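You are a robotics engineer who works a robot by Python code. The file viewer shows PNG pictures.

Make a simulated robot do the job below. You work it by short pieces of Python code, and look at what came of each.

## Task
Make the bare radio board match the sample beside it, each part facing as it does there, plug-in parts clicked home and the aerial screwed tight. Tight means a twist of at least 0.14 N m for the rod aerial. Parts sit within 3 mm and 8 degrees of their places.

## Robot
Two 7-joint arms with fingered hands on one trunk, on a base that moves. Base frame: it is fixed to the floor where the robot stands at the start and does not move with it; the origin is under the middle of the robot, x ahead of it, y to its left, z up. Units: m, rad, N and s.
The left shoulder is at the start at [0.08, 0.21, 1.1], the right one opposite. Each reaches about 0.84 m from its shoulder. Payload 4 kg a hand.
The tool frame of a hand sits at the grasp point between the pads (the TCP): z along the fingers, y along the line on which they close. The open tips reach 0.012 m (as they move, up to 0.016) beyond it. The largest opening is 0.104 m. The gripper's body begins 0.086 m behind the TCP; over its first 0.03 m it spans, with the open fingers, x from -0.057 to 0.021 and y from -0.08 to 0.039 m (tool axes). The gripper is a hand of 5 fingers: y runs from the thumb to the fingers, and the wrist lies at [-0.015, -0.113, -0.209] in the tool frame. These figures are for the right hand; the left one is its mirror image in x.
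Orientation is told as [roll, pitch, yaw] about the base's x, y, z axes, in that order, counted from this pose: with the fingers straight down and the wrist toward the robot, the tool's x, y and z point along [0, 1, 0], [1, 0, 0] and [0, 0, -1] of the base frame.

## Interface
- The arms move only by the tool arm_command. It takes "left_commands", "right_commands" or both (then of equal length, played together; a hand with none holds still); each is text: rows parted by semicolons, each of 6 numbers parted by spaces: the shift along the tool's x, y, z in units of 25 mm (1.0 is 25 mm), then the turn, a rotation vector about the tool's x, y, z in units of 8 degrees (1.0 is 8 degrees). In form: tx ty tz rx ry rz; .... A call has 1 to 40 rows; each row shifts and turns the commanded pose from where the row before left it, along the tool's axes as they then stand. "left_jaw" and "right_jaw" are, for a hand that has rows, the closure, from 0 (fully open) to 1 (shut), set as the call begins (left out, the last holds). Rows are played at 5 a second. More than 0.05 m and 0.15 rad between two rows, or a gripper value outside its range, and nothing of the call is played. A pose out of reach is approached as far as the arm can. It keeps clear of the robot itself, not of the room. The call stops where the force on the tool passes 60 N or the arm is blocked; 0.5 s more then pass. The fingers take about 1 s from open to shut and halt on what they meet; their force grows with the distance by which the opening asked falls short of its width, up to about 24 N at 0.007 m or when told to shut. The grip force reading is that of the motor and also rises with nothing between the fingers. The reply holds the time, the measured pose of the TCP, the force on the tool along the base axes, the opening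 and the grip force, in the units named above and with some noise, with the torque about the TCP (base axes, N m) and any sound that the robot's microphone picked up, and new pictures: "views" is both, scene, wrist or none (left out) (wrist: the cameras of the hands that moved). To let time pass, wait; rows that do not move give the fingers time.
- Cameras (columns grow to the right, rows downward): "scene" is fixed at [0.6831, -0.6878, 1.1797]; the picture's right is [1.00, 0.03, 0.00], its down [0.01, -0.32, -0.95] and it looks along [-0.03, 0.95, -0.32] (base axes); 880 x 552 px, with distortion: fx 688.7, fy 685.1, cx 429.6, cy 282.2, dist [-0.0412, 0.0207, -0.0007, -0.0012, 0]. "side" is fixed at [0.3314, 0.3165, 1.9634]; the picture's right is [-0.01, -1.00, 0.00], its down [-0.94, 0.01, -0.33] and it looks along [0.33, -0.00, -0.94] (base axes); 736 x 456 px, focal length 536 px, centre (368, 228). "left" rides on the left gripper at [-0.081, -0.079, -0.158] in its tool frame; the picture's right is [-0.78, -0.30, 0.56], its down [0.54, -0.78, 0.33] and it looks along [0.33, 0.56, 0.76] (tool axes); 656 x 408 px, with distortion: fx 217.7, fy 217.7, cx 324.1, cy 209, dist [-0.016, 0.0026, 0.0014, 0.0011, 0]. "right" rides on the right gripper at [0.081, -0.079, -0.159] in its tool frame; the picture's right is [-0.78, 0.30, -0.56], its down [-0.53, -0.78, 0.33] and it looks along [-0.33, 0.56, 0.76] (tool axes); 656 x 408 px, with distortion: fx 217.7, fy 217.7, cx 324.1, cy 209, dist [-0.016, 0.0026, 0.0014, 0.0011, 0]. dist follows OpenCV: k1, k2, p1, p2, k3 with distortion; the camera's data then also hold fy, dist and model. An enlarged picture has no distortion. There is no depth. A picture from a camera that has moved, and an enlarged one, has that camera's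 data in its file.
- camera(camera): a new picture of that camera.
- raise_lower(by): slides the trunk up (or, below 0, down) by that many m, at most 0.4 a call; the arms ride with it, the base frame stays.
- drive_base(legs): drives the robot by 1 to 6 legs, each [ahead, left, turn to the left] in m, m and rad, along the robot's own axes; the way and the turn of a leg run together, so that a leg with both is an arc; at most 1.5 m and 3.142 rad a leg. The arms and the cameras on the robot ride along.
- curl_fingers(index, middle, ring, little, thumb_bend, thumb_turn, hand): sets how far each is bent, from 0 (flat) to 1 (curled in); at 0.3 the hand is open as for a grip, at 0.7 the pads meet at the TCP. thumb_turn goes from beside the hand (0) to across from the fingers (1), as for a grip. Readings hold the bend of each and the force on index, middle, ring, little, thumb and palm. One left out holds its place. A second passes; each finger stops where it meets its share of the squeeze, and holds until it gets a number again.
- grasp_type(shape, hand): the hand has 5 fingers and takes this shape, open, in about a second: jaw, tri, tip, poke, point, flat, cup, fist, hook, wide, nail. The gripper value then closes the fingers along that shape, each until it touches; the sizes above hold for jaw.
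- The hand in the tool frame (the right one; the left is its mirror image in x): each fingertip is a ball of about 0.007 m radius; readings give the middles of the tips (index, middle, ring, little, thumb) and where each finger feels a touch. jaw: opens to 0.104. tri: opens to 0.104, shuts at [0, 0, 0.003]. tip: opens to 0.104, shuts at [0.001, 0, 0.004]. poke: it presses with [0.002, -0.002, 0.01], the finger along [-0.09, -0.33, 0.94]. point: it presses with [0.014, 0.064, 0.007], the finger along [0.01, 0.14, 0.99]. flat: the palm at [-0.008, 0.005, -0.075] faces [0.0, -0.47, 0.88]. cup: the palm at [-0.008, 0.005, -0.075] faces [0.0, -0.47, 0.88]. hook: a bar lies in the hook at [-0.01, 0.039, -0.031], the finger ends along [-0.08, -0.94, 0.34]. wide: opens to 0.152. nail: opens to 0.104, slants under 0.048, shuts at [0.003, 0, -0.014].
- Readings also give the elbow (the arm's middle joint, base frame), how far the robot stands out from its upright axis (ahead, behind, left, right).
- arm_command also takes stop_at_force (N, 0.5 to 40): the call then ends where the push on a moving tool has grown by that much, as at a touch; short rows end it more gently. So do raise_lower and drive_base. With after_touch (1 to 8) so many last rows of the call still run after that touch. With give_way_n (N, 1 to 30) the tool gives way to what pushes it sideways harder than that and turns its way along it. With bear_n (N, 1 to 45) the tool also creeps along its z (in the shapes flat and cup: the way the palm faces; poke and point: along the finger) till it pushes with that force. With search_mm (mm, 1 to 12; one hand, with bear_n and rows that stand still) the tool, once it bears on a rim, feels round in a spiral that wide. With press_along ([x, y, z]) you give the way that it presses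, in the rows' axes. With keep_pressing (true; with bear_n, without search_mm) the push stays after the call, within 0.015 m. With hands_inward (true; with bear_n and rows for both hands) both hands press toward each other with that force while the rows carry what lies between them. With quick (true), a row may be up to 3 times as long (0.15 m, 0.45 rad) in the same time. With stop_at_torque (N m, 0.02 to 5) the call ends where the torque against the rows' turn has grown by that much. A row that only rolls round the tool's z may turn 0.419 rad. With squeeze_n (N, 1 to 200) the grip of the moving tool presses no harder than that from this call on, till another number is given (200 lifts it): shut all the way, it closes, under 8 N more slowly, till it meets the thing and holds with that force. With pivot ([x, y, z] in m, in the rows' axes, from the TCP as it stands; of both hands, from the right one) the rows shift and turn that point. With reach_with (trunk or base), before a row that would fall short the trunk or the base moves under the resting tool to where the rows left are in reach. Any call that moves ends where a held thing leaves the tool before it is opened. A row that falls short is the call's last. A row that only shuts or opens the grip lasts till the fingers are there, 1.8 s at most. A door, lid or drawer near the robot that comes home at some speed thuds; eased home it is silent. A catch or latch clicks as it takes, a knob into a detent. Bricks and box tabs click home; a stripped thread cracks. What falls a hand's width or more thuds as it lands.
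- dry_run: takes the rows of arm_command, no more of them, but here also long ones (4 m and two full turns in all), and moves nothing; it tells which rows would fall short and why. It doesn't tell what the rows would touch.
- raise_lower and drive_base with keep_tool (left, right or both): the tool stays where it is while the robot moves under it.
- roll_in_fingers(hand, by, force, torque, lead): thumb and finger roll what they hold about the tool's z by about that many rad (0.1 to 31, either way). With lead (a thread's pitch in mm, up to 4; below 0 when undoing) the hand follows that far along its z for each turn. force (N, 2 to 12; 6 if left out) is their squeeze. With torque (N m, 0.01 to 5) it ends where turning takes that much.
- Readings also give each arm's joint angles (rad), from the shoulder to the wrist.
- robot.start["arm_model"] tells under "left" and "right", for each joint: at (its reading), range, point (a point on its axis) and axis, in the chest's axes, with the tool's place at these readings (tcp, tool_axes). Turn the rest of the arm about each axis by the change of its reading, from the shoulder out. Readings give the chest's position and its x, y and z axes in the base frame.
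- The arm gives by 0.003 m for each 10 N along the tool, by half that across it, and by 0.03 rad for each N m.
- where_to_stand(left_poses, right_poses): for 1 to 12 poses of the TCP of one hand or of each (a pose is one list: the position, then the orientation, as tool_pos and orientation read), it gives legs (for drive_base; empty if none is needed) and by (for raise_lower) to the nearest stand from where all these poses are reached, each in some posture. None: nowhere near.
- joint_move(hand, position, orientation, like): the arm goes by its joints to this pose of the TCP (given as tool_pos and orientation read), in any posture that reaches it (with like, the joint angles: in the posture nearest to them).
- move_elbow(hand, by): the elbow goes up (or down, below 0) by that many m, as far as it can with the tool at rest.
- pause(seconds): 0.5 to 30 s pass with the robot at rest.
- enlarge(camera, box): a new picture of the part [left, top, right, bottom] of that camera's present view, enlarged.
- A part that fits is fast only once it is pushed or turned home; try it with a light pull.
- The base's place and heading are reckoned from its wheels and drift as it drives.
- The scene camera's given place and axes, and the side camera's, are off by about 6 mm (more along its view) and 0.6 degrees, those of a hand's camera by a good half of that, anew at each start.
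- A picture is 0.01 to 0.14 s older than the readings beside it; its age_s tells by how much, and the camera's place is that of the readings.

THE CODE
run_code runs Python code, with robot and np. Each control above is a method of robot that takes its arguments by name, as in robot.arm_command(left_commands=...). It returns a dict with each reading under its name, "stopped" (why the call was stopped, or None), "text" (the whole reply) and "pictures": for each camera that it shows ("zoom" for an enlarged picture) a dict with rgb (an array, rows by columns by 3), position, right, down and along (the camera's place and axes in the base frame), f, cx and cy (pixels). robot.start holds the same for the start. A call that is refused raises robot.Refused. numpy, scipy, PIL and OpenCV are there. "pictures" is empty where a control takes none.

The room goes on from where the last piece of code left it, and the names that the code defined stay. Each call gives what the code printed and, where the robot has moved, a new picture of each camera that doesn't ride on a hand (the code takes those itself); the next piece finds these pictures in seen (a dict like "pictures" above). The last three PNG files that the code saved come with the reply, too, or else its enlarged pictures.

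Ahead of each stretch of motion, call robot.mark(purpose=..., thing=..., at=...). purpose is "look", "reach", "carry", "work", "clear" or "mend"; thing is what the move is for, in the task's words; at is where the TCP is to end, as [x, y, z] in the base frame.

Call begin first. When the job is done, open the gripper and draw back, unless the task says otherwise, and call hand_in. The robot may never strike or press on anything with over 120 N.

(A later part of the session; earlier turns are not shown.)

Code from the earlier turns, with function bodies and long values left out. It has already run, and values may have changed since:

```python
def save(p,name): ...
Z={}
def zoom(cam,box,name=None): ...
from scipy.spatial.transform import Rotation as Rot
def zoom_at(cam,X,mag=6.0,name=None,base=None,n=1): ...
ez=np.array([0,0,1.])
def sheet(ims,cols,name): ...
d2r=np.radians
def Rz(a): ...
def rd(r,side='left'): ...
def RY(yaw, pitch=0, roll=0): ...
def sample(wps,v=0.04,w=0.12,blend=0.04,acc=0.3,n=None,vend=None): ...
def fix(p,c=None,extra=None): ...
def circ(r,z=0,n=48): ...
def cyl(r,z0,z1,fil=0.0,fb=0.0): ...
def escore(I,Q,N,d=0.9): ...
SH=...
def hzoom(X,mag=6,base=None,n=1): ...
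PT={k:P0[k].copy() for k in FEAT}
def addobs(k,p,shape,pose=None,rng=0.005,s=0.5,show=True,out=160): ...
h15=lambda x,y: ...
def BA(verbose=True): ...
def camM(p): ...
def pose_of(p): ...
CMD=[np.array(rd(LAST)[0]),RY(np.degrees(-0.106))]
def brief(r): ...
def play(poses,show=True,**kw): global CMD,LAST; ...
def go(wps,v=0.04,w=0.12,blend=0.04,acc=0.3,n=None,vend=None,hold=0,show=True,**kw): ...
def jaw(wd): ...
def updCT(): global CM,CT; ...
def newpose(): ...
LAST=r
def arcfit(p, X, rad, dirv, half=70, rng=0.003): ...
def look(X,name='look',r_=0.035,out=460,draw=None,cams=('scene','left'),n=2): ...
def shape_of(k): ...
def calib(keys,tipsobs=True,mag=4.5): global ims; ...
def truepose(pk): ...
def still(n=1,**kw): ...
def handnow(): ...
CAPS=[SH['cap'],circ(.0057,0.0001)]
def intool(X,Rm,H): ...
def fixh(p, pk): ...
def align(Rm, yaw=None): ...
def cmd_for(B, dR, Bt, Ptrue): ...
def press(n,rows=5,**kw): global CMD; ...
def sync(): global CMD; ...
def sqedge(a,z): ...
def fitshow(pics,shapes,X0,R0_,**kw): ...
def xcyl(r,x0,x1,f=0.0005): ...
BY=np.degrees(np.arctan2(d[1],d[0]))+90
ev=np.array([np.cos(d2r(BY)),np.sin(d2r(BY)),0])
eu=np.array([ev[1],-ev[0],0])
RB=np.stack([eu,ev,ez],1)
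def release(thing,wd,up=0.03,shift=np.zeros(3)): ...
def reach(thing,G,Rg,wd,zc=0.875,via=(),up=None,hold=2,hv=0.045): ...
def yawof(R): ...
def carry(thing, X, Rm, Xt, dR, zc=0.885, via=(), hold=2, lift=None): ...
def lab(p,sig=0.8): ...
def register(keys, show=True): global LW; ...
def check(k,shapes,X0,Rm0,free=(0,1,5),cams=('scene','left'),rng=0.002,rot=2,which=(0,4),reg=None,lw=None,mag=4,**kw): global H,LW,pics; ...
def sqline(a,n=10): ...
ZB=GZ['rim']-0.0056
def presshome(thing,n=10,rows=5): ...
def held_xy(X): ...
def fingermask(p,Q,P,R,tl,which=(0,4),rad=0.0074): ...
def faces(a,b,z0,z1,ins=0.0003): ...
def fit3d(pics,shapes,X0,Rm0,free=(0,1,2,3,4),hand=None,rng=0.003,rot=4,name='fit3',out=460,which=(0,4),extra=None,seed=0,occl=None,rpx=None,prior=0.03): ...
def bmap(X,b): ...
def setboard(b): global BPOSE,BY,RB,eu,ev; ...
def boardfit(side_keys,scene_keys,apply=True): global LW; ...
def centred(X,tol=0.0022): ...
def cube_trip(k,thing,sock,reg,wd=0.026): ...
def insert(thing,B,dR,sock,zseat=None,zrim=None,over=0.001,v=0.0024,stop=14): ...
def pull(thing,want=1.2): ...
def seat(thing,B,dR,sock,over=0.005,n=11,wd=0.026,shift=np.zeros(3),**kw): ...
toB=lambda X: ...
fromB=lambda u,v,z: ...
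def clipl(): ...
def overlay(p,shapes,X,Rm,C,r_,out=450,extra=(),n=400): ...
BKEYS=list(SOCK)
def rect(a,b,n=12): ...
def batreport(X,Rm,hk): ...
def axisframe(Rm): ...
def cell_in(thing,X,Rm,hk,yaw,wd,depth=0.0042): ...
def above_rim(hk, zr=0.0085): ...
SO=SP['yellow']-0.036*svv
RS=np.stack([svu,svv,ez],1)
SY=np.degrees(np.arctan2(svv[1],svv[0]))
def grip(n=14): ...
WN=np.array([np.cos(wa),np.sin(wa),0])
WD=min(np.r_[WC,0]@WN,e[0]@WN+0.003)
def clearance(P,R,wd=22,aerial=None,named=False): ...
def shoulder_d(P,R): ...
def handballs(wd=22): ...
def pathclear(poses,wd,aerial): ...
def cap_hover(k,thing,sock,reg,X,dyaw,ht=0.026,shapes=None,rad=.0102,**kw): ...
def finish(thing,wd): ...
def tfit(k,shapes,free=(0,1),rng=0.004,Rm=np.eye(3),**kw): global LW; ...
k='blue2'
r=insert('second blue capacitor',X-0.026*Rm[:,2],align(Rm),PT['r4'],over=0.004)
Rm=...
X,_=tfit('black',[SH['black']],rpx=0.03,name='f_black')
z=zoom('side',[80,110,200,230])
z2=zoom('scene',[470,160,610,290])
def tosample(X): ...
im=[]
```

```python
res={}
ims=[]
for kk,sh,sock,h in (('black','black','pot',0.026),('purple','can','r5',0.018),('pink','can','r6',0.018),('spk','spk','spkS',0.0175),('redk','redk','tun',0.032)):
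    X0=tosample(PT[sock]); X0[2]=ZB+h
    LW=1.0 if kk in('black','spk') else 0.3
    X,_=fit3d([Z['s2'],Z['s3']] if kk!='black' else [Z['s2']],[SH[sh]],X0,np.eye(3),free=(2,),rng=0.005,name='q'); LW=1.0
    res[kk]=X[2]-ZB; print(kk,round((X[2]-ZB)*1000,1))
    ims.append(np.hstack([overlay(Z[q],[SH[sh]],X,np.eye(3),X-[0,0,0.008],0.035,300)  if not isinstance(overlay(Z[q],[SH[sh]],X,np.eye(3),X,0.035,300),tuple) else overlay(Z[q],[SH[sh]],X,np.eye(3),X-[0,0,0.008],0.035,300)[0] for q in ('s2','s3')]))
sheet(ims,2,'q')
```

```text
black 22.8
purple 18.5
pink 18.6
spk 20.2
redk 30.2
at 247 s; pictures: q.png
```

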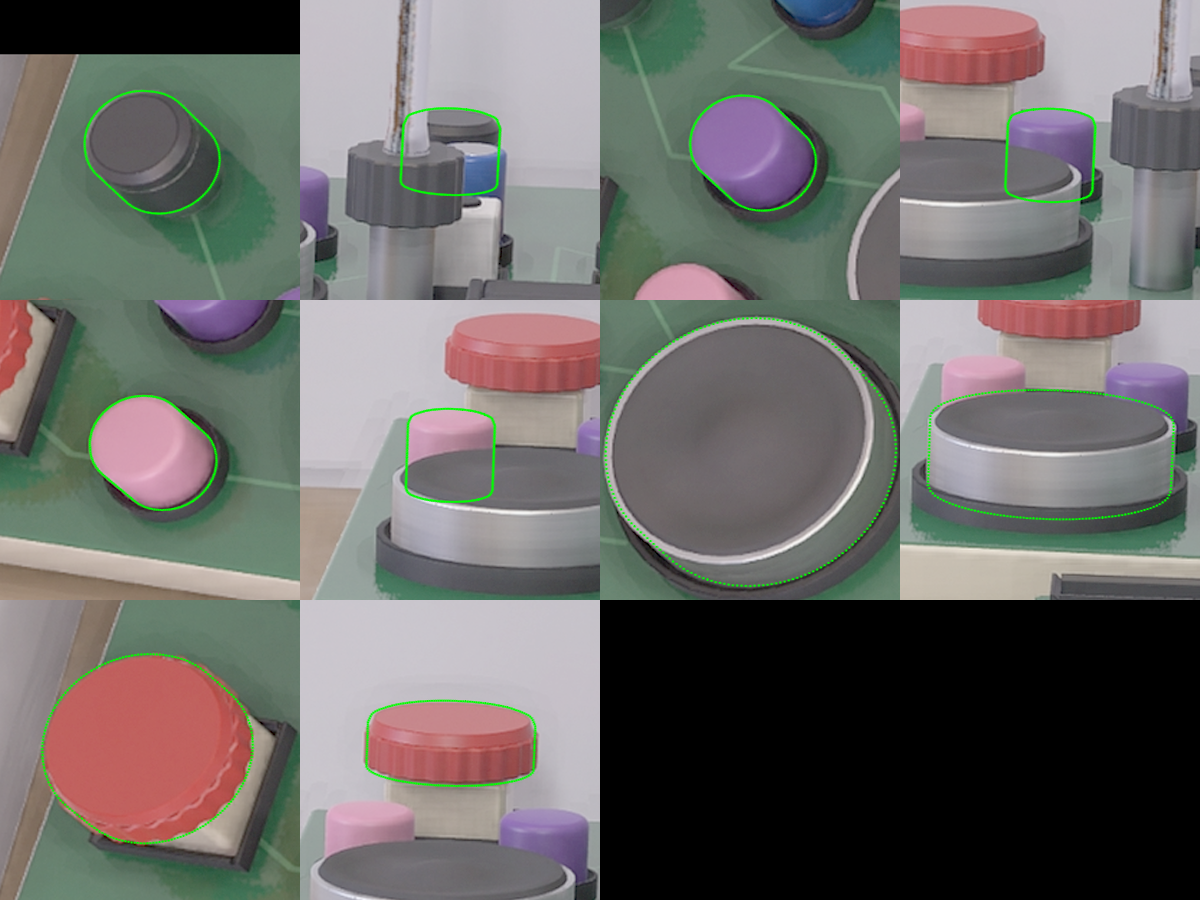

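```python
k='black'
for yaw in (30,40,45,50,60,70):
    for pitch,roll in ((0,0),(0,8),(0,15),(10,0),(10,10)):
        Rg=RY(yaw,pitch,roll); C=np.r_[PT[k][:2],0.7948]; G=C-Rg@[0,-0.001,0.0035]
        print(yaw,pitch,roll,clearance(G,Rg,31,PT['aerial']),shoulder_d(G,Rg))
print(WN,WD)
```

```text
30 0 0 [np.float64(2.6), np.float64(151.5)] 0.494
30 0 8 [np.float64(5.5), np.float64(172.2)] 0.473
30 0 15 [np.float64(8.0), np.float64(191.1)] 0.456
30 10 0 [np.float64(8.0), np.float64(128.2)] 0.477
30 10 10 [np.float64(11.7), np.float64(155.4)] 0.451
40 0 0 [np.float64(5.1), np.float64(155.3)] 0.508
40 0 8 [np.float64(9.7), np.float64(171.0)] 0.484
40 0 15 [np.float64(12.8), np.float64(186.1)] 0.464
40 10 0 [np.float64(10.8), np.float64(126.6)] 0.497
40 10 10 [np.float64(15.3), np.float64(147.2)] 0.467
45 0 0 [np.float64(6.6), np.float64(159.1)] 0.516
45 0 8 [np.float64(12.1), np.float64(172.0)] 0.49
45 0 15 [np.float64(15.5), np.float64(184.8)] 0.47
45 10 0 [np.float64(12.5), np.float64(128.7)] 0.508
45 10 10 [np.float64(17.4), np.float64(145.2)] 0.477
50 0 0 [np.float64(1.9), np.float64(164.1)] 0.525
50 0 8 [np.float64(14.8), np.float64(174.1)] 0.498
50 0 15 [np.float64(18.4), np.float64(184.5)] 0.476
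50 10 0 [np.float64(14.5), np.float64(132.6)] 0.52
50 10 10 [np.float64(19.6), np.float64(144.7)] 0.487
60 0 0 [np.float64(-17.3), np.float64(156.8)] 0.543
60 0 8 [np.float64(5.1), np.float64(169.2)] 0.515
60 0 15 [np.float64(24.6), np.float64(180.8)] 0.492
60 10 0 [np.float64(-5.6), np.float64(120.1)] 0.545
60 10 10 [np.float64(23.4), np.float64(140.1)] 0.51
70 0 0 [np.float64(-35.1), np.float64(148.4)] 0.562
70 0 8 [np.float64(-11.2), np.float64(154.6)] 0.534
70 0 15 [np.float64(10.6), np.float64(161.5)] 0.511
70 10 0 [np.float64(-28.1), np.float64(107.8)] 0.57
70 10 10 [np.float64(2.4), np.float64(119.4)] 0.535
[ 0.9949 -0.1008  0.    ] 1.0081590661826407
at 247 s; pictures: none, as the robot has not moved
```

```python
Rg=RY(46,0,12); C=np.r_[PT[k][:2],0.7950]; G=C-Rg@[0,-0.0005,0.0035]
w=[(np.r_[CMD[0][:2],0.875],CMD[1]),(np.r_[G[:2],0.86],Rg),(G,Rg)]
poses=sample([tuple(CMD)]+w,0.046,0.135,[0.03,0.025],0.25,None,0.15); print(pathclear(poses,30,PT['aerial']))
r=reach('black knob',G,Rg,0.029)
X,_=check(k,[SH['black']],PT[k],np.eye(3),free=(0,1),rpx=0.035)
```

```text
(array([ 15.1, 179. ]), array([12, 15]))
t 250.7 stop None P [0.9845 0.2018 0.7979] rpy [-11.57   0.11  45.72] dP [ 0.4 -0.5 -0.5] F [0.0, -0.6, -0.3] M [-0.02, -0.02, 0.02] w 0.0292 g 0.1 ff [0.0, 0.0, 0.1, 0.1, 0.0, 0.1] idx [0.     0.0207 0.0039] th [-0.0005 -0.0229  0.0026] elb [0.7092, 0.413, 1.0632] q [0.34, 1.447, -1.751, 1.178, 0.834, -1.36, 1.979] {'left_mean force': [0.04, -0.1, 0.23], "left joints allow a turn about the tool's z of": [1.222, -1.222]}
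black at [0.9841 0.2012 0.8008] d [-0.2 -0.2  0. ] in tool [-0.6 -1.3 -3.3] yaw 0.0 tilt [0. 0.] hand-cmd [ 0.9 -0.3 -1. ]
at 251 s; pictures: scene, side, fit3.png
```

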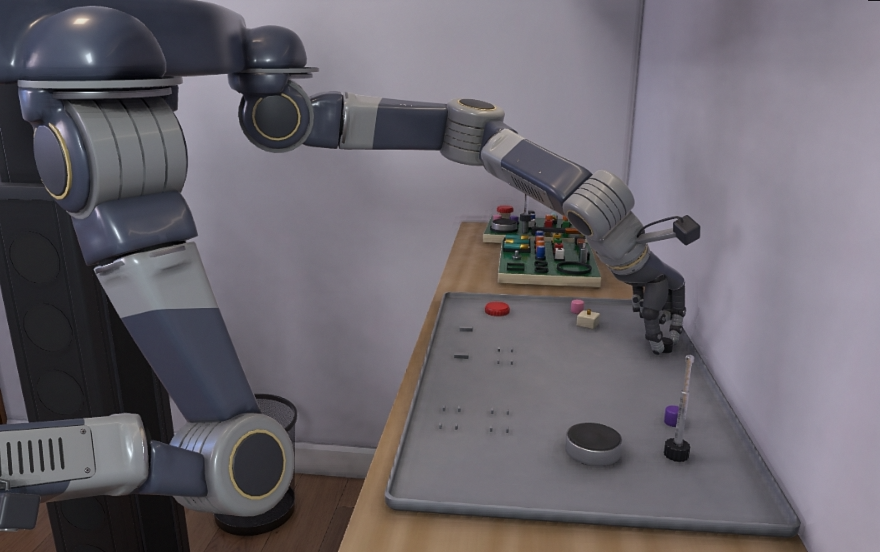

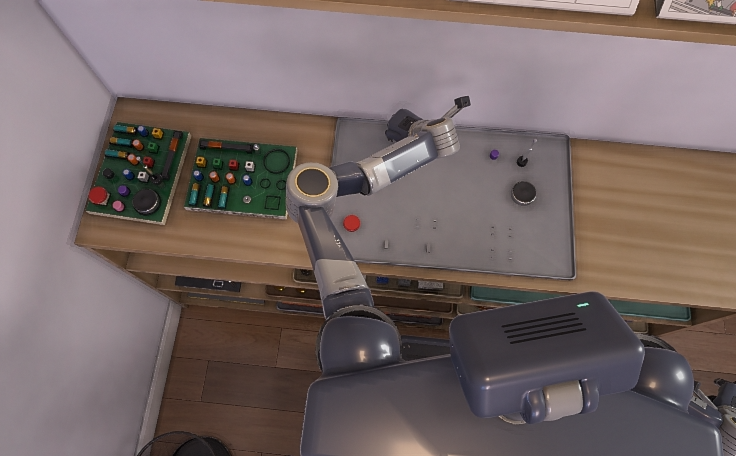

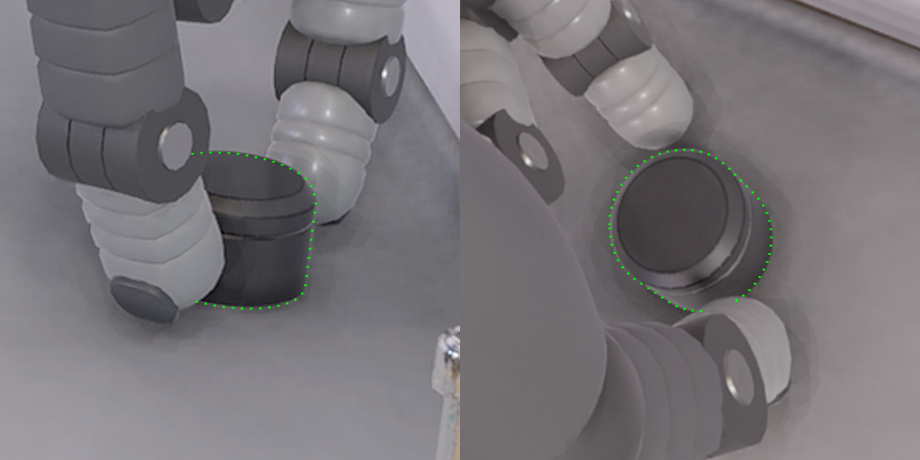

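```python
boardfit(BKEYS,BKEYS)
pl=[zoom_at(c,PT['pot'],6,n=3,base=fix(robot.start['pictures'][c])) for c in ('scene','side')]
SHAFT=[cyl(0.003,-0.011,0,0.0008)]
Xs,_=fit3d(pl,SHAFT,PT['pot']+[0,0,0.011],np.eye(3),free=(0,1,2),rng=0.002,rpx=0.02,name='shaft',extra=[circ(0.0087)+PT['pot']]); print(Xs,(Xs-PT['pot'])*1000)
post0=np.r_[(PT['r1']+0.1285*eu+0.080*ev)[:2],ZB+0.028]; print(post0)
pl=[zoom_at(c,post0,6,n=3,base=fix(robot.start['pictures'][c])) for c in ('scene','side')]
Xp,_=fit3d(pl,[cyl(0.007,-0.028,0,0.0008),cyl(0.003,0,0.010,0.0008)],post0,np.eye(3),free=(0,1,2),rng=0.002,rpx=0.03,name='post'); print(Xp,(Xp-post0)*1000)
```

```text
board [-0.44 -0.14] mm 0.19 deg [('si', 'r5', 0.92, 0.2), ('si', 'spkS', 0.95, 0.2), ('si', 'tun', 0.95, 0.2), ('si', 'pot', 0.96, 0.1), ('sc', 'r5', 0.98, 0.0), ('sc', 'r6', 0.97, 0.0), ('sc', 'spkS', 0.99, 0.1), ('sc', 'tun', 0.97, 0.0), ('sc', 'pot', 0.95, 0.2)]
[0.8114 0.589  0.8186] [ 0.0191  0.2614 10.5151]
[0.9361 0.5708 0.8298]
[0.9362 0.5713 0.8302] [0.1139 0.5007 0.3952]
at 251 s; pictures: shaft.png, post.png
```

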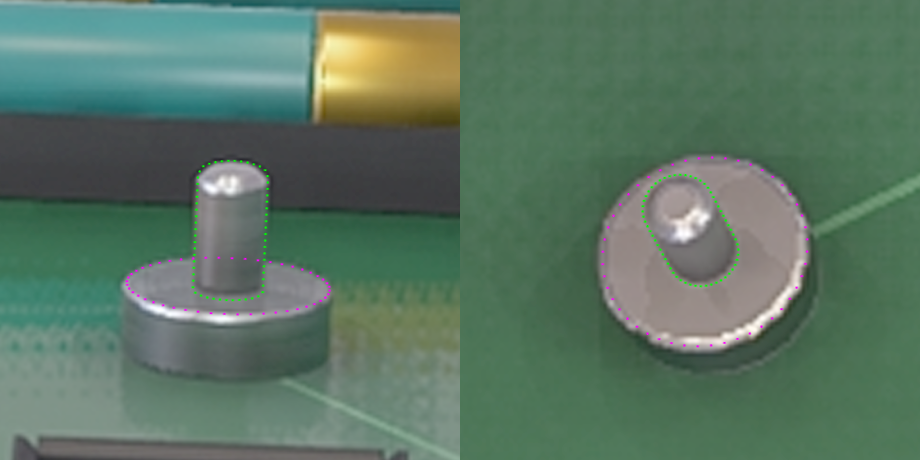

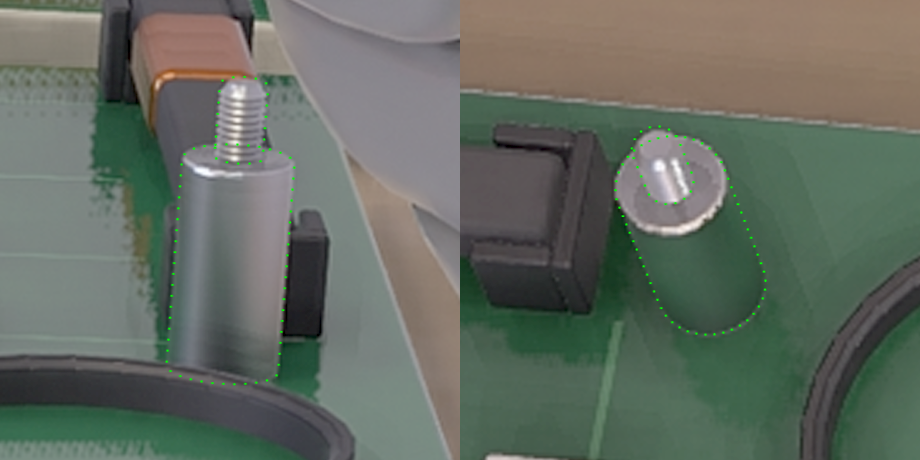

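```python
POSTREL=RB.T@(Xp-PT['r1']); SHREL=RB.T@(Xs-PT['r1'])
r=grip(10)
X=held_xy(PT[k]); print(X,(X-PT[k])*1000)
SHT=np.r_[(PT['pot'][:2]+Xs[:2])/2,Xs[2]]
X,Rm=carry('black knob',X,np.eye(3),SHT+[0,0,0.0045+0.016],Rz(d2r(0)),zc=0.875)
boardfit(BKEYS,BKEYS)
X,Rm=check(k,[SH['black']],X,Rm,free=(0,1,2,3,4),rng=0.003,rot=4,extra=[circ(0.0087)+PT['pot'],circ(0.003)+SHT],rpx=0.03,reg=['r5','r6','tun'])
print('bottom-shaft',(X-0.016*Rm[:,2]-SHT)*1000)
```

```text
t 252.4 stop None P [0.9855 0.2028 0.7977] rpy [-11.57   0.11  45.72] dP [ 1.4  0.5 -0.7] F [0.8, 0.2, 0.4] M [-0.04, -0.02, -0.01] w 0.0178 g 10.1 ff [8.6, 0.1, 0.0, 0.0, 8.6, 0.0] idx [-0.0005  0.0149  0.0041] th [ 0.0001 -0.0172  0.0028] elb [0.7112, 0.4127, 1.0631] q [0.342, 1.447, -1.751, 1.178, 0.834, -1.358, 1.977] {'left_mean force': [-0.12, -0.27, -0.1], 'left_touch': [[-0.0003, 0.0104, 0.0028], None, None, None, [0.0004, -0.0114, 0.0023]], "left joints allow a turn about the tool's z of": [1.222, -1.222]}
[0.984  0.2009 0.8008] [-0.3183 -0.5962  0.    ]
t 257.0 stop None P [0.8129 0.5909 0.8379] rpy [-11.57   0.11  45.72] dP [1.4 0.5 1.1] F [0.2, 0.0, -0.3] M [0.01, 0.04, 0.0] w 0.0177 g 9.7 ff [8.9, 0.1, 0.1, 0.0, 8.6, 0.0] idx [-0.0005  0.0149  0.0041] th [-0.0013 -0.0165  0.0033] elb [0.4079, 0.6229, 1.0972] q [1.677, 1.553, -1.777, 1.754, 0.965, -0.915, 1.299] {'left_mean force': [-0.18, 0.09, 0.12], 'left_touch': [[0.0004, 0.0119, 0.0036], None, None, None, [-0.0002, -0.0107, 0.002]], "left joints allow a turn about the tool's z of": [0.524, -2.443]}
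board [-0.45 -0.15] mm 0.21 deg [('si', 'r6', 0.94, 0.1), ('si', 'spkS', 0.81, 0.1), ('si', 'tun', 0.95, 0.2), ('sc', 'r5', 0.98, 0.1), ('sc', 'r6', 0.98, 0.1), ('sc', 'spkS', 0.99, 0.1), ('sc', 'tun', 0.97, 0.1), ('sc', 'pot', 0.89, 0.2)]
reg [ 0.1  0.2  0.2 -0.8 -0.2 -0.4] {'r5': 0.5, 'r6': 0.5, 'tun': 1.0}
black at [0.8119 0.5921 0.8419] d [0.5 3.2 2.7] in tool [ 0.1 -0.4 -4.1] yaw -0.0 tilt [1.5 1.4] hand-cmd [1.3 1.3 1.1]
bottom-shaft [0.1028 2.7805 7.2441]
at 257 s; pictures: scene, side, reg.png, fit3.png
```

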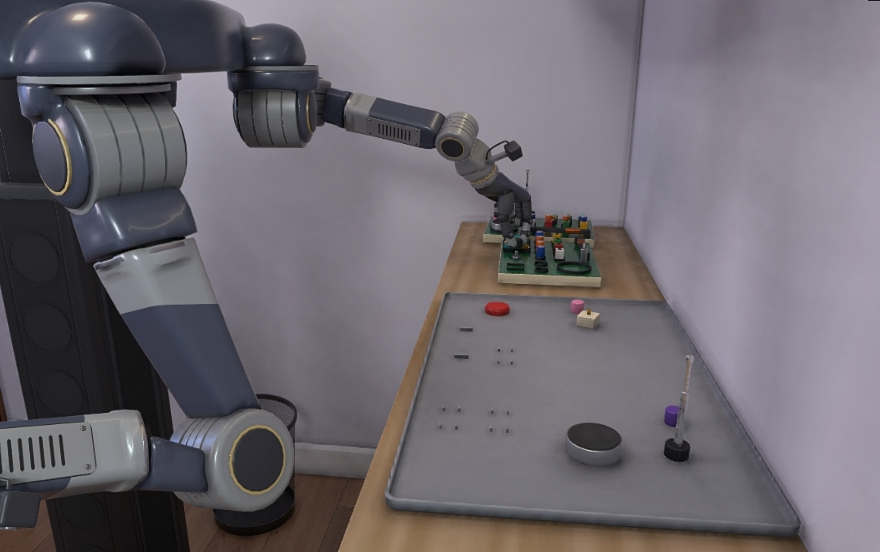

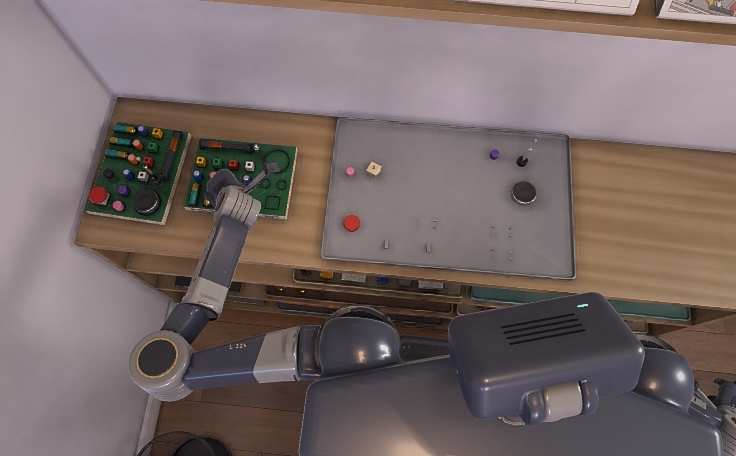

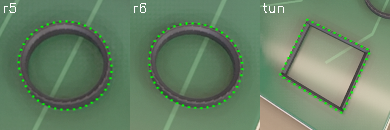

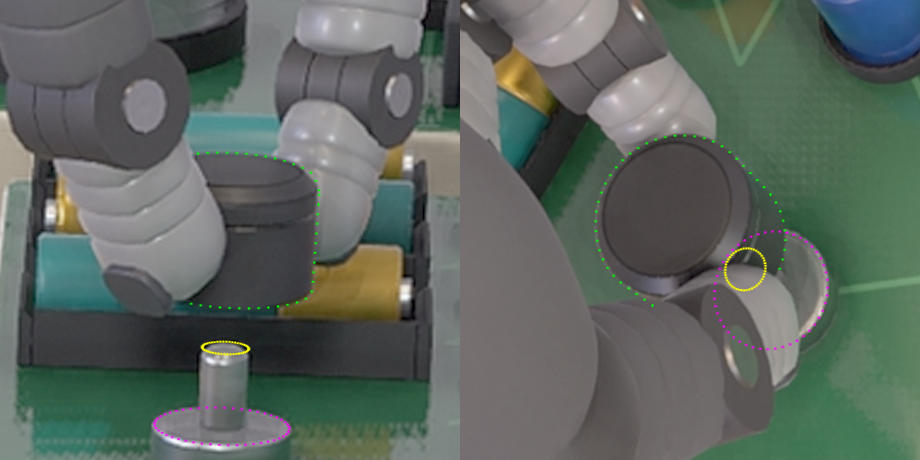

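```python
dRh=Rot.from_rotvec(0.5*Rot.from_matrix(align(Rm)).as_rotvec()).as_matrix()
r=insert('black knob',X-0.016*Rm[:,2],dRh,SHT,zseat=0.8079,zrim=SHT[2],over=0.004,stop=10)
print(r.get('heard'))
X,Rm=check(k,[SH['black']],np.r_[SHT[:2],rd(LAST)[0][2]+0.003],np.eye(3),free=(0,1,2,3,4),rng=0.003,rot=4,extra=[circ(0.0087)+PT['pot']],rpx=0.03,reg=['r5','r6','tun']); print('top above board',(X[2]-ZB)*1000,(X-SHT)*1000)
```

```text
t 259.6 stop None P [0.813  0.5887 0.8194] rpy [-11.86  -0.97  45.78] dP [1.8 1.2 4.6] F [-0.5, -0.4, 8.7] M [0.01, 0.02, 0.0] w 0.0182 g 9.6 ff [9.5, 0.1, 0.1, 0.1, 9.8, 0.1] idx [-0.0005  0.0149  0.0041] th [-0.0017 -0.0158  0.0024] elb [0.4061, 0.6238, 1.086] q [1.676, 1.51, -1.817, 1.758, 0.871, -0.887, 1.349] {'left_mean force': [-0.49, -0.11, 7.66], 'left_touch': [[-0.0005, 0.0114, 0.0039], None, None, None, [0.0003, -0.0112, 0.0026]], "left joints allow a turn about the tool's z of": [0.524, -2.443]}
None
reg [ 0.1  0.   0.2 -0.2 -0.2 -0.1] {'r5': 0.4, 'r6': 0.2, 'tun': 0.5}
black at [0.8117 0.5886 0.8252] d [ 0.4 -0.3  2.8] in tool [-0.6 -0.5 -6.2] yaw 0.0 tilt [ 0.5 -0.4] hand-cmd [1.4 1.1 4.2]
top above board 23.458652934568835 [ 0.3989 -0.3273  6.6018]
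at 260 s; pictures: scene, side, reg.png, fit3.png
```

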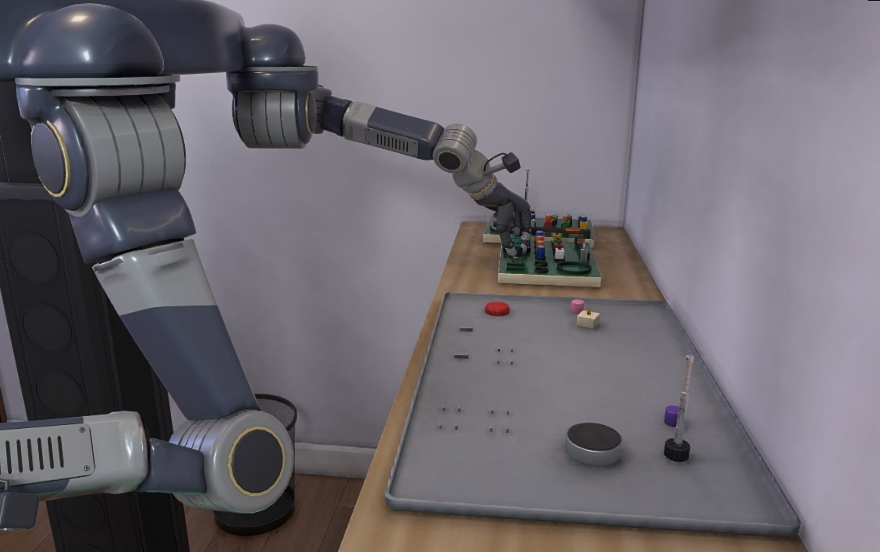

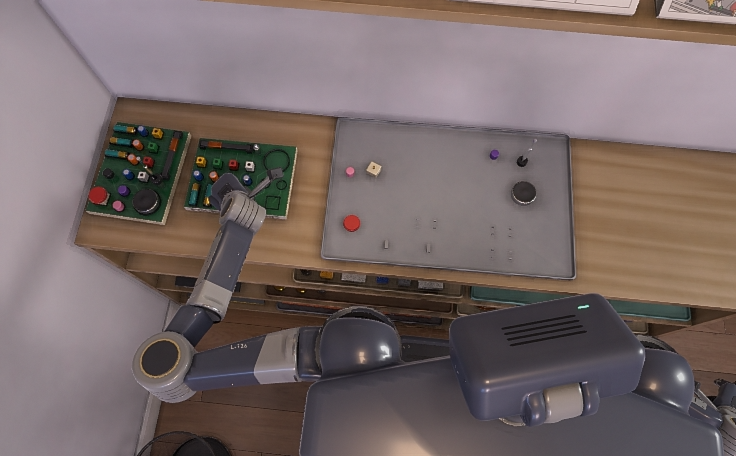

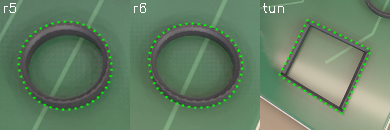

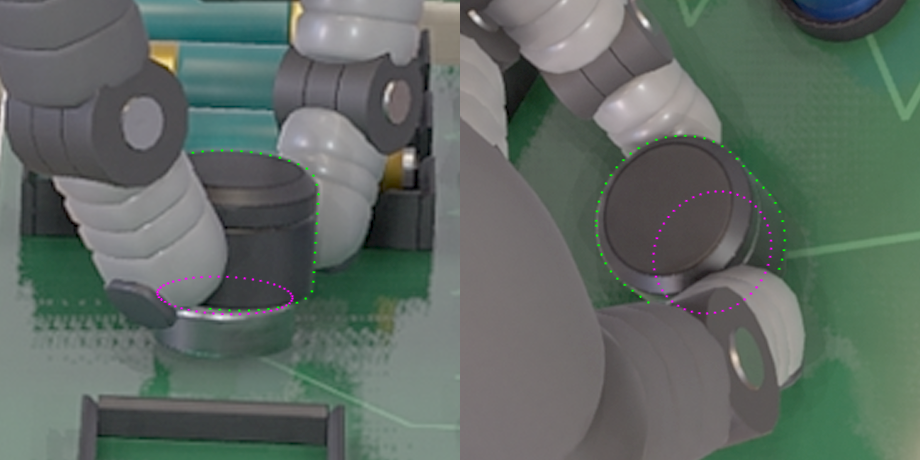

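```python
r=presshome('black knob',13,4); print(r.get('heard'))
X,Rm=check(k,[SH['black']],X,np.eye(3),free=(0,1,2,3,4),rng=0.002,rot=3,extra=[circ(0.0087)+PT['pot']],rpx=0.03,reg=['r5','r6','tun']); print('top above board',(X[2]-ZB)*1000,(X-SHT)*1000)
```

```text
t 260.6 stop None P [0.8127 0.5879 0.8172] rpy [-12.03  -1.2   45.78] dP [1.5 0.4 2.4] F [-1.4, 1.7, 10.1] M [-0.01, -0.04, -0.02] w 0.0184 g 10.0 ff [10.4, 0.0, 0.1, 0.0, 9.8, 0.0] idx [-0.0005  0.0149  0.0041] th [-0.0017 -0.0158  0.0024] elb [0.4059, 0.6228, 1.0833] q [1.677, 1.501, -1.82, 1.756, 0.859, -0.885, 1.353] {'left_mean force': [-0.82, 0.97, 9.17], 'left_touch': [[0.0005, 0.0114, 0.0044], None, None, None, [0.0, -0.0111, 0.0022]], "left joints allow a turn about the tool's z of": [0.524, -2.443], 'heard': 'snap'}
aim moved [ 1.05  1.15 -3.6 ]
snap
reg [-0.  -0.2  0.9  0.   0.9  0.2] {'r5': 0.8, 'r6': 0.4, 'tun': 0.8}
black at [0.8114 0.5888 0.8244] d [-0.3  0.2 -0.9] in tool [-0.6 -0.5 -7.7] yaw -0.0 tilt [1.  0.5] hand-cmd [ 0.3 -0.   5.4]
top above board 22.602541766779893 [ 0.0791 -0.1123  5.7457]
at 261 s; pictures: scene, side, reg.png, fit3.png
```

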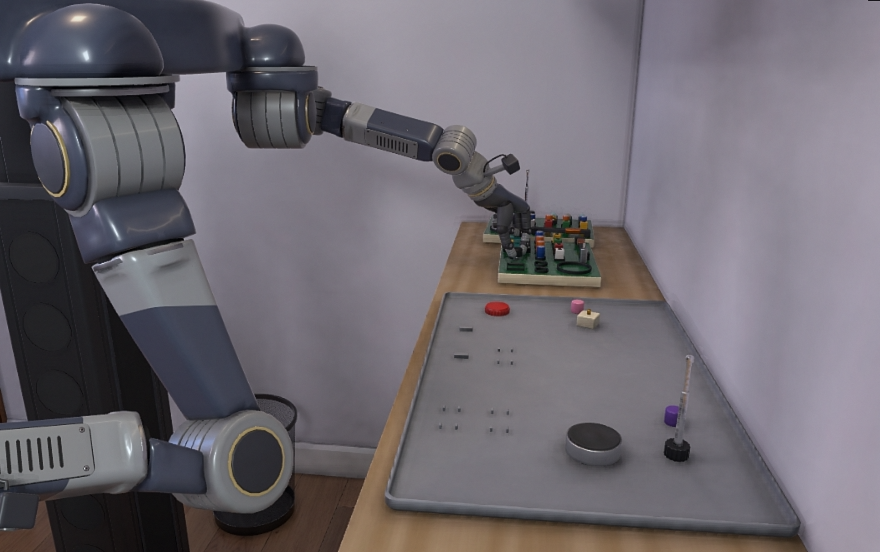

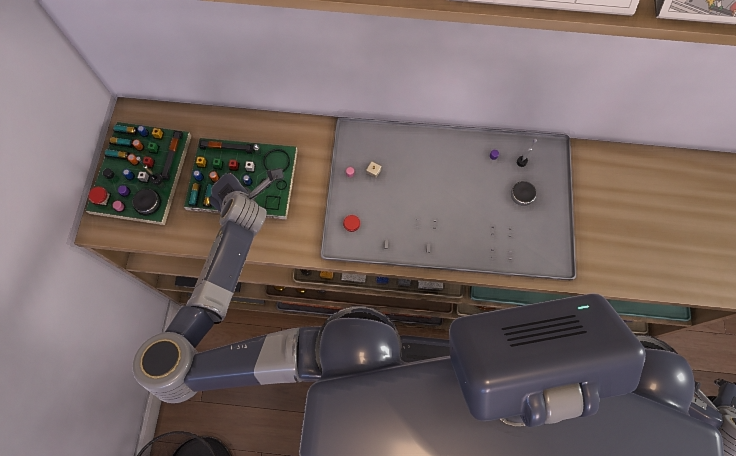

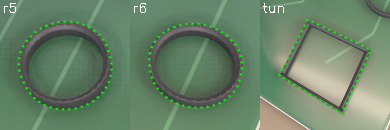

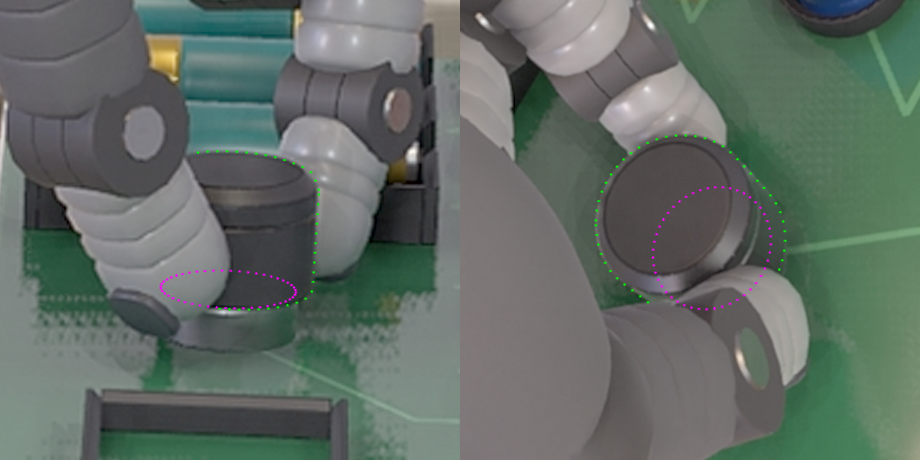

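```python
finish('black knob',0.028)
k='purple'
X,_=tfit(k,[SH['can']],rpx=0.04,name='f_purple'); PT[k]=X.copy()
for yaw in (10,20,30,40,50):
    for pitch,roll in ((0,0),(0,10),(0,15)):
        Rg=RY(yaw,pitch,roll); C=np.r_[PT[k][:2],0.7978]; G=C-Rg@[0,-0.001,0.0035]
        print(yaw,pitch,roll,np.round(clearance(G,Rg,29,PT['aerial']),1),shoulder_d(G,Rg))
```

```text
t 261.7 stop None P [0.8128 0.5895 0.8192] rpy [-12.03  -1.09  45.78] dP [ 0.8  0.6 -0.1] F [0.8, -0.3, -0.2] M [-0.04, 0.02, 0.02] w 0.0172 g 10.2 ff [8.4, 0.0, 0.1, 0.0, 8.4, 0.0] idx [-0.0008  0.0137  0.0047] th [-0.0012 -0.0168  0.003 ] elb [0.4073, 0.6265, 1.0843] q [1.681, 1.504, -1.813, 1.761, 0.866, -0.892, 1.349] {'left_mean force': [0.29, 0.02, 0.88], 'left_touch': [[0.0001, 0.0106, 0.0041], None, None, None, [0.0006, -0.0108, 0.0033]], "left joints allow a turn about the tool's z of": [0.524, -2.443]}
t 262.1 stop None P [0.8121 0.5889 0.8185] rpy [-12.03  -1.2   45.78] dP [ 0.1 -0.   2.2] F [-0.2, -0.4, 3.8] M [-0.01, 0.0, 0.02] w 0.0172 g 10.1 ff [8.7, 0.1, 0.1, 0.0, 8.7, 0.1] idx [-0.0008  0.0137  0.0047] th [-0.0012 -0.0168  0.003 ] elb [0.4083, 0.6236, 1.0827] q [1.681, 1.501, -1.815, 1.759, 0.859, -0.89, 1.349] {'left_touch': [[0.0001, 0.0097, 0.0043], None, None, None, [-0.0002, -0.0107, 0.0029]], "left joints allow a turn about the tool's z of": [0.524, -2.443]}
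t 263.4 stop None P [0.8124 0.5888 0.8162] rpy [-12.03  -1.09  45.78] dP [ 0.4 -0.1 -0.1] F [-0.3, 0.0, 0.2] M [-0.02, -0.03, -0.05] w 0.0287 g 0.1 ff [0.1, 0.0, 0.0, 0.0, 0.0, 0.1] idx [0.001  0.0207 0.0045] th [-0.0009 -0.0211  0.0025] elb [0.4072, 0.6237, 1.0805] q [1.681, 1.497, -1.819, 1.758, 0.857, -0.888, 1.349] {'left_mean force': [-0.01, 0.02, 1.44], "left joints allow a turn about the tool's z of": [0.524, -2.443]}
purple [ 0.9344 -0.0017  0.8029] d [ 0.1 -0.1  0. ]
10 0 0 [28.8 34.9] 0.524
10 0 10 [30.4 43.7] 0.498
10 0 15 [31.3 43.7] 0.487
20 0 0 [29.9 30.2] 0.539
20 0 10 [32.6 40. ] 0.508
20 0 15 [33.9 40. ] 0.494
30 0 0 [32.2 26.1] 0.555
30 0 10 [35.9 36.5] 0.522
30 0 15 [37.7 36.6] 0.506
40 0 0 [34.3 22.8] 0.574
40 0 10 [40.2 31.1] 0.539
40 0 15 [42.4 33.5] 0.522
50 0 0 [31.1 18.7] 0.593
50 0 10 [45.3 25.5] 0.558
50 0 15 [47.9 29.2] 0.541
at 263 s; pictures: scene, side, f_purple.png
```

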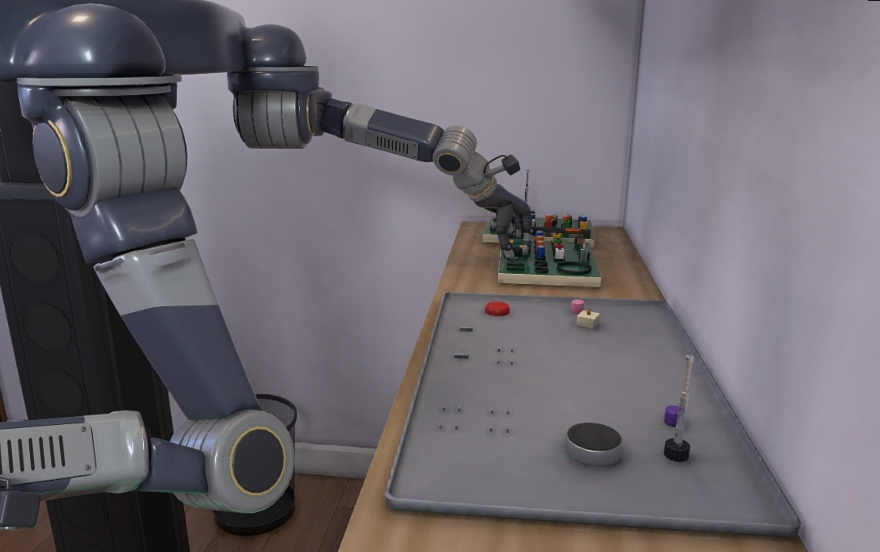

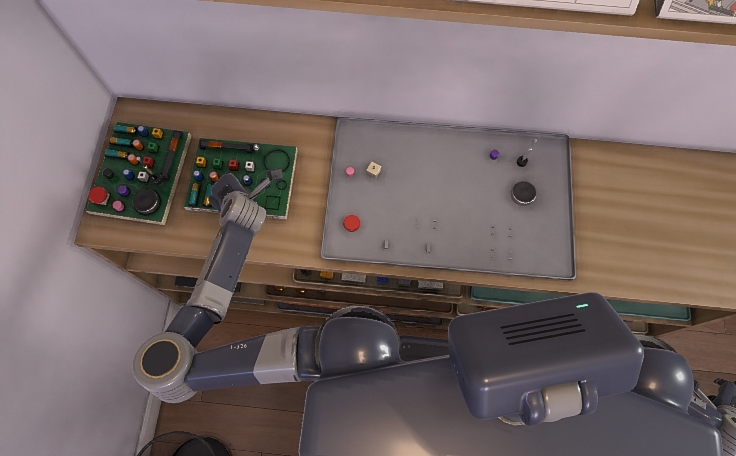

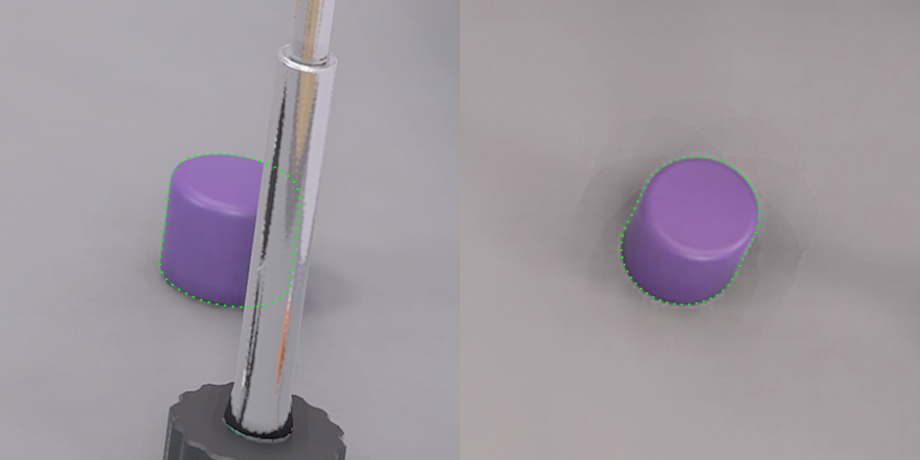

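```python
Rg=RY(27,0,10); C=np.r_[PT[k][:2],0.7988]; G=C-Rg@[0,-0.0005,0.0035]
w=[(np.r_[CMD[0][:2],0.875],CMD[1]),(np.r_[G[:2],0.86],Rg),(G,Rg)]
poses=sample([tuple(CMD)]+w,0.046,0.135,[0.03,0.025],0.25,None,0.15); pc_=pathclear(poses,30,PT['aerial']); print(pc_)
assert pc_[0].min()>22
r=reach('purple can',G,Rg,None)
X,_=check(k,[SH['can']],PT[k],np.eye(3),free=(0,1),rpx=0.035)
```

```text
(array([35. , 37.1]), array([17, 19]))
t 268.7 stop None P [0.9347 0.0002 0.8015] rpy [-9.68  0.06 26.93] dP [ 0.1  1.2 -0.7] F [0.1, -0.3, 0.4] M [0.0, 0.02, -0.02] w 0.0288 g 0.0 ff [0.0, 0.0, 0.0, 0.0, 0.1, 0.0] idx [0.001  0.0207 0.0045] th [-0.0009 -0.0211  0.0025] elb [0.7187, 0.2764, 1.0572] q [-0.122, 1.428, -1.681, 0.958, 0.84, -1.358, 1.862] {'left_mean force': [0.13, -0.21, -0.05], "left joints allow a turn about the tool's z of": [1.222, -0.698]}
purple at [ 0.9344 -0.0018  0.8029] d [ 0.  -0.1  0. ] in tool [-0.2 -0.7 -0.8] yaw 0.0 tilt [0. 0.] hand-cmd [ 0.5 -0.4 -0.2]
at 269 s; pictures: scene, side, fit3.png
```

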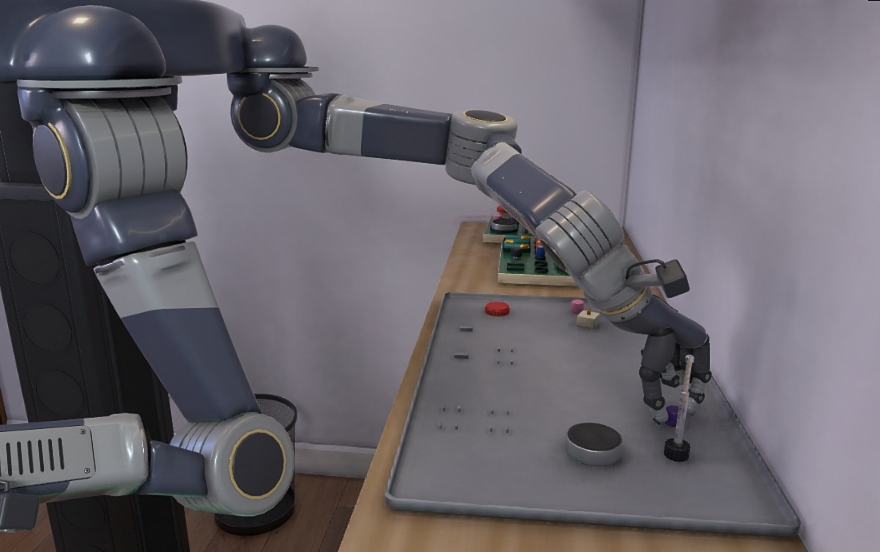

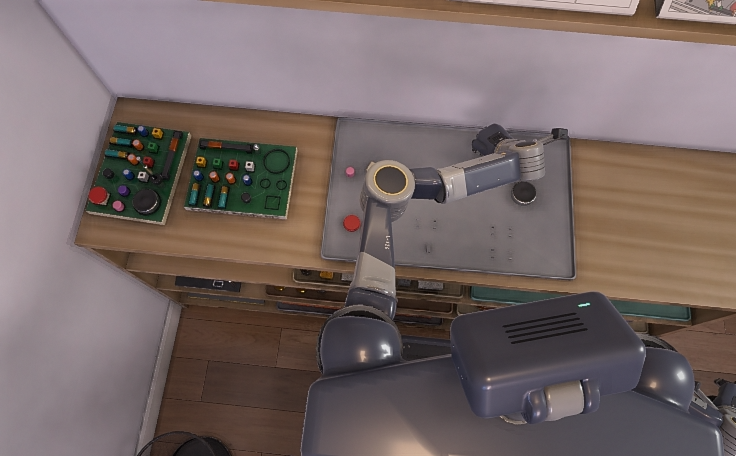

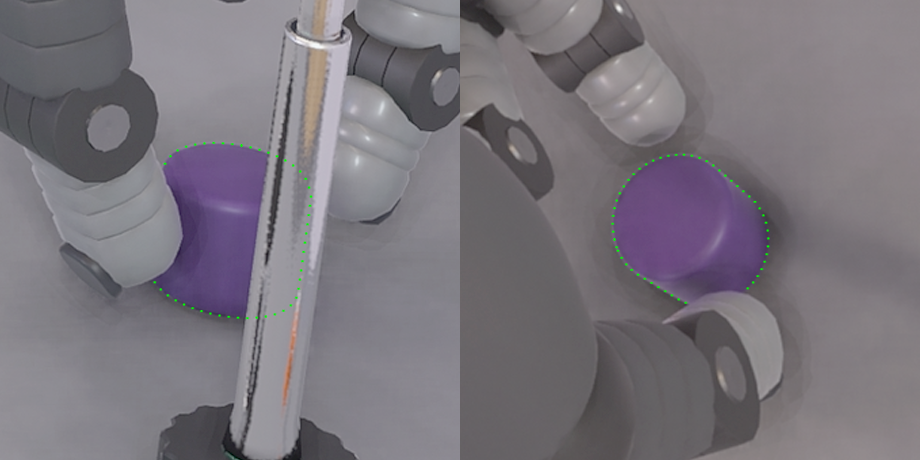

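```python
Z['aer_hand']=hzoom(PT['aerial']+[0,0,0.02],2.5,n=2); Z['spk_hand']=hzoom(PT['spk'],2.5,n=1)
r=grip(10)
X=held_xy(PT[k]); print(X,(X-PT[k])*1000)
X,Rm=cap_hover(k,'purple can','r5',['r6','tun','spkS'],X,dyaw=0,ht=0.018,shapes=[SH['can']],rad=0.0122)
```

```text
t 270.2 stop None P [0.9347 0.0001 0.8014] rpy [-9.68  0.06 26.93] dP [ 0.1  1.1 -0.8] F [-0.7, 0.1, 0.0] M [-0.02, 0.0, 0.02] w 0.0149 g 10.1 ff [8.5, 0.1, 0.1, 0.0, 8.4, 0.1] idx [-0.0015  0.0126  0.0043] th [ 0.0007 -0.016   0.0028] elb [0.7187, 0.2764, 1.0572] q [-0.122, 1.428, -1.681, 0.956, 0.84, -1.358, 1.862] {'left_mean force': [-0.06, -0.26, 0.12], 'left_touch': [[-0.0019, 0.0093, 0.0036], None, None, None, [-0.0019, -0.0106, 0.0031]], "left joints allow a turn about the tool's z of": [1.222, -0.698]}
[ 0.9335 -0.0026  0.8029] [-0.8864 -0.9035  0.    ]
t 275.2 stop None P [0.8547 0.5507 0.8295] rpy [-9.8   0.06 26.93] dP [ 0.1 -0.6  0.3] F [-0.5, -0.7, -0.1] M [-0.04, 0.0, -0.01] w 0.0145 g 9.9 ff [8.6, 0.0, 0.0, 0.1, 8.7, 0.0] idx [-0.0015  0.0126  0.0043] th [-0.0013 -0.015   0.0023] elb [0.4415, 0.6238, 1.0743] q [1.557, 1.484, -1.716, 1.641, 1.108, -0.852, 0.892] {'left_mean force': [0.09, 0.17, -0.09], 'left_touch': [[-0.0005, 0.0093, 0.0038], None, None, None, [-0.0003, -0.0103, 0.0032]], "left joints allow a turn about the tool's z of": [2.443, -2.793]}
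board [-0.43 -0.12] mm 0.2 deg [('si', 'r6', 0.93, 0.1), ('si', 'tun', 0.89, 0.1), ('sc', 'r5', 0.84, 0.1), ('sc', 'r6', 0.97, 0.1), ('sc', 'spkS', 0.99, 0.1), ('sc', 'tun', 0.95, 0.1)]
reg [ 0.  -0.2  0.4  0.5  0.8  0.3] {'r6': 0.4, 'tun': 0.2, 'spkS': 0.3}
purple at [0.854  0.5498 0.8314] d [0.5 0.2 1.5] in tool [-1.1 -1.4 -1.8] yaw 0.0 tilt [-0.4  0.8] hand-cmd [ 0.3 -0.2  0.2]
bottom-socket [ 0.5672 -0.1335  6.0318]
at 275 s; pictures: scene, side, reg.png, fit3.png
```

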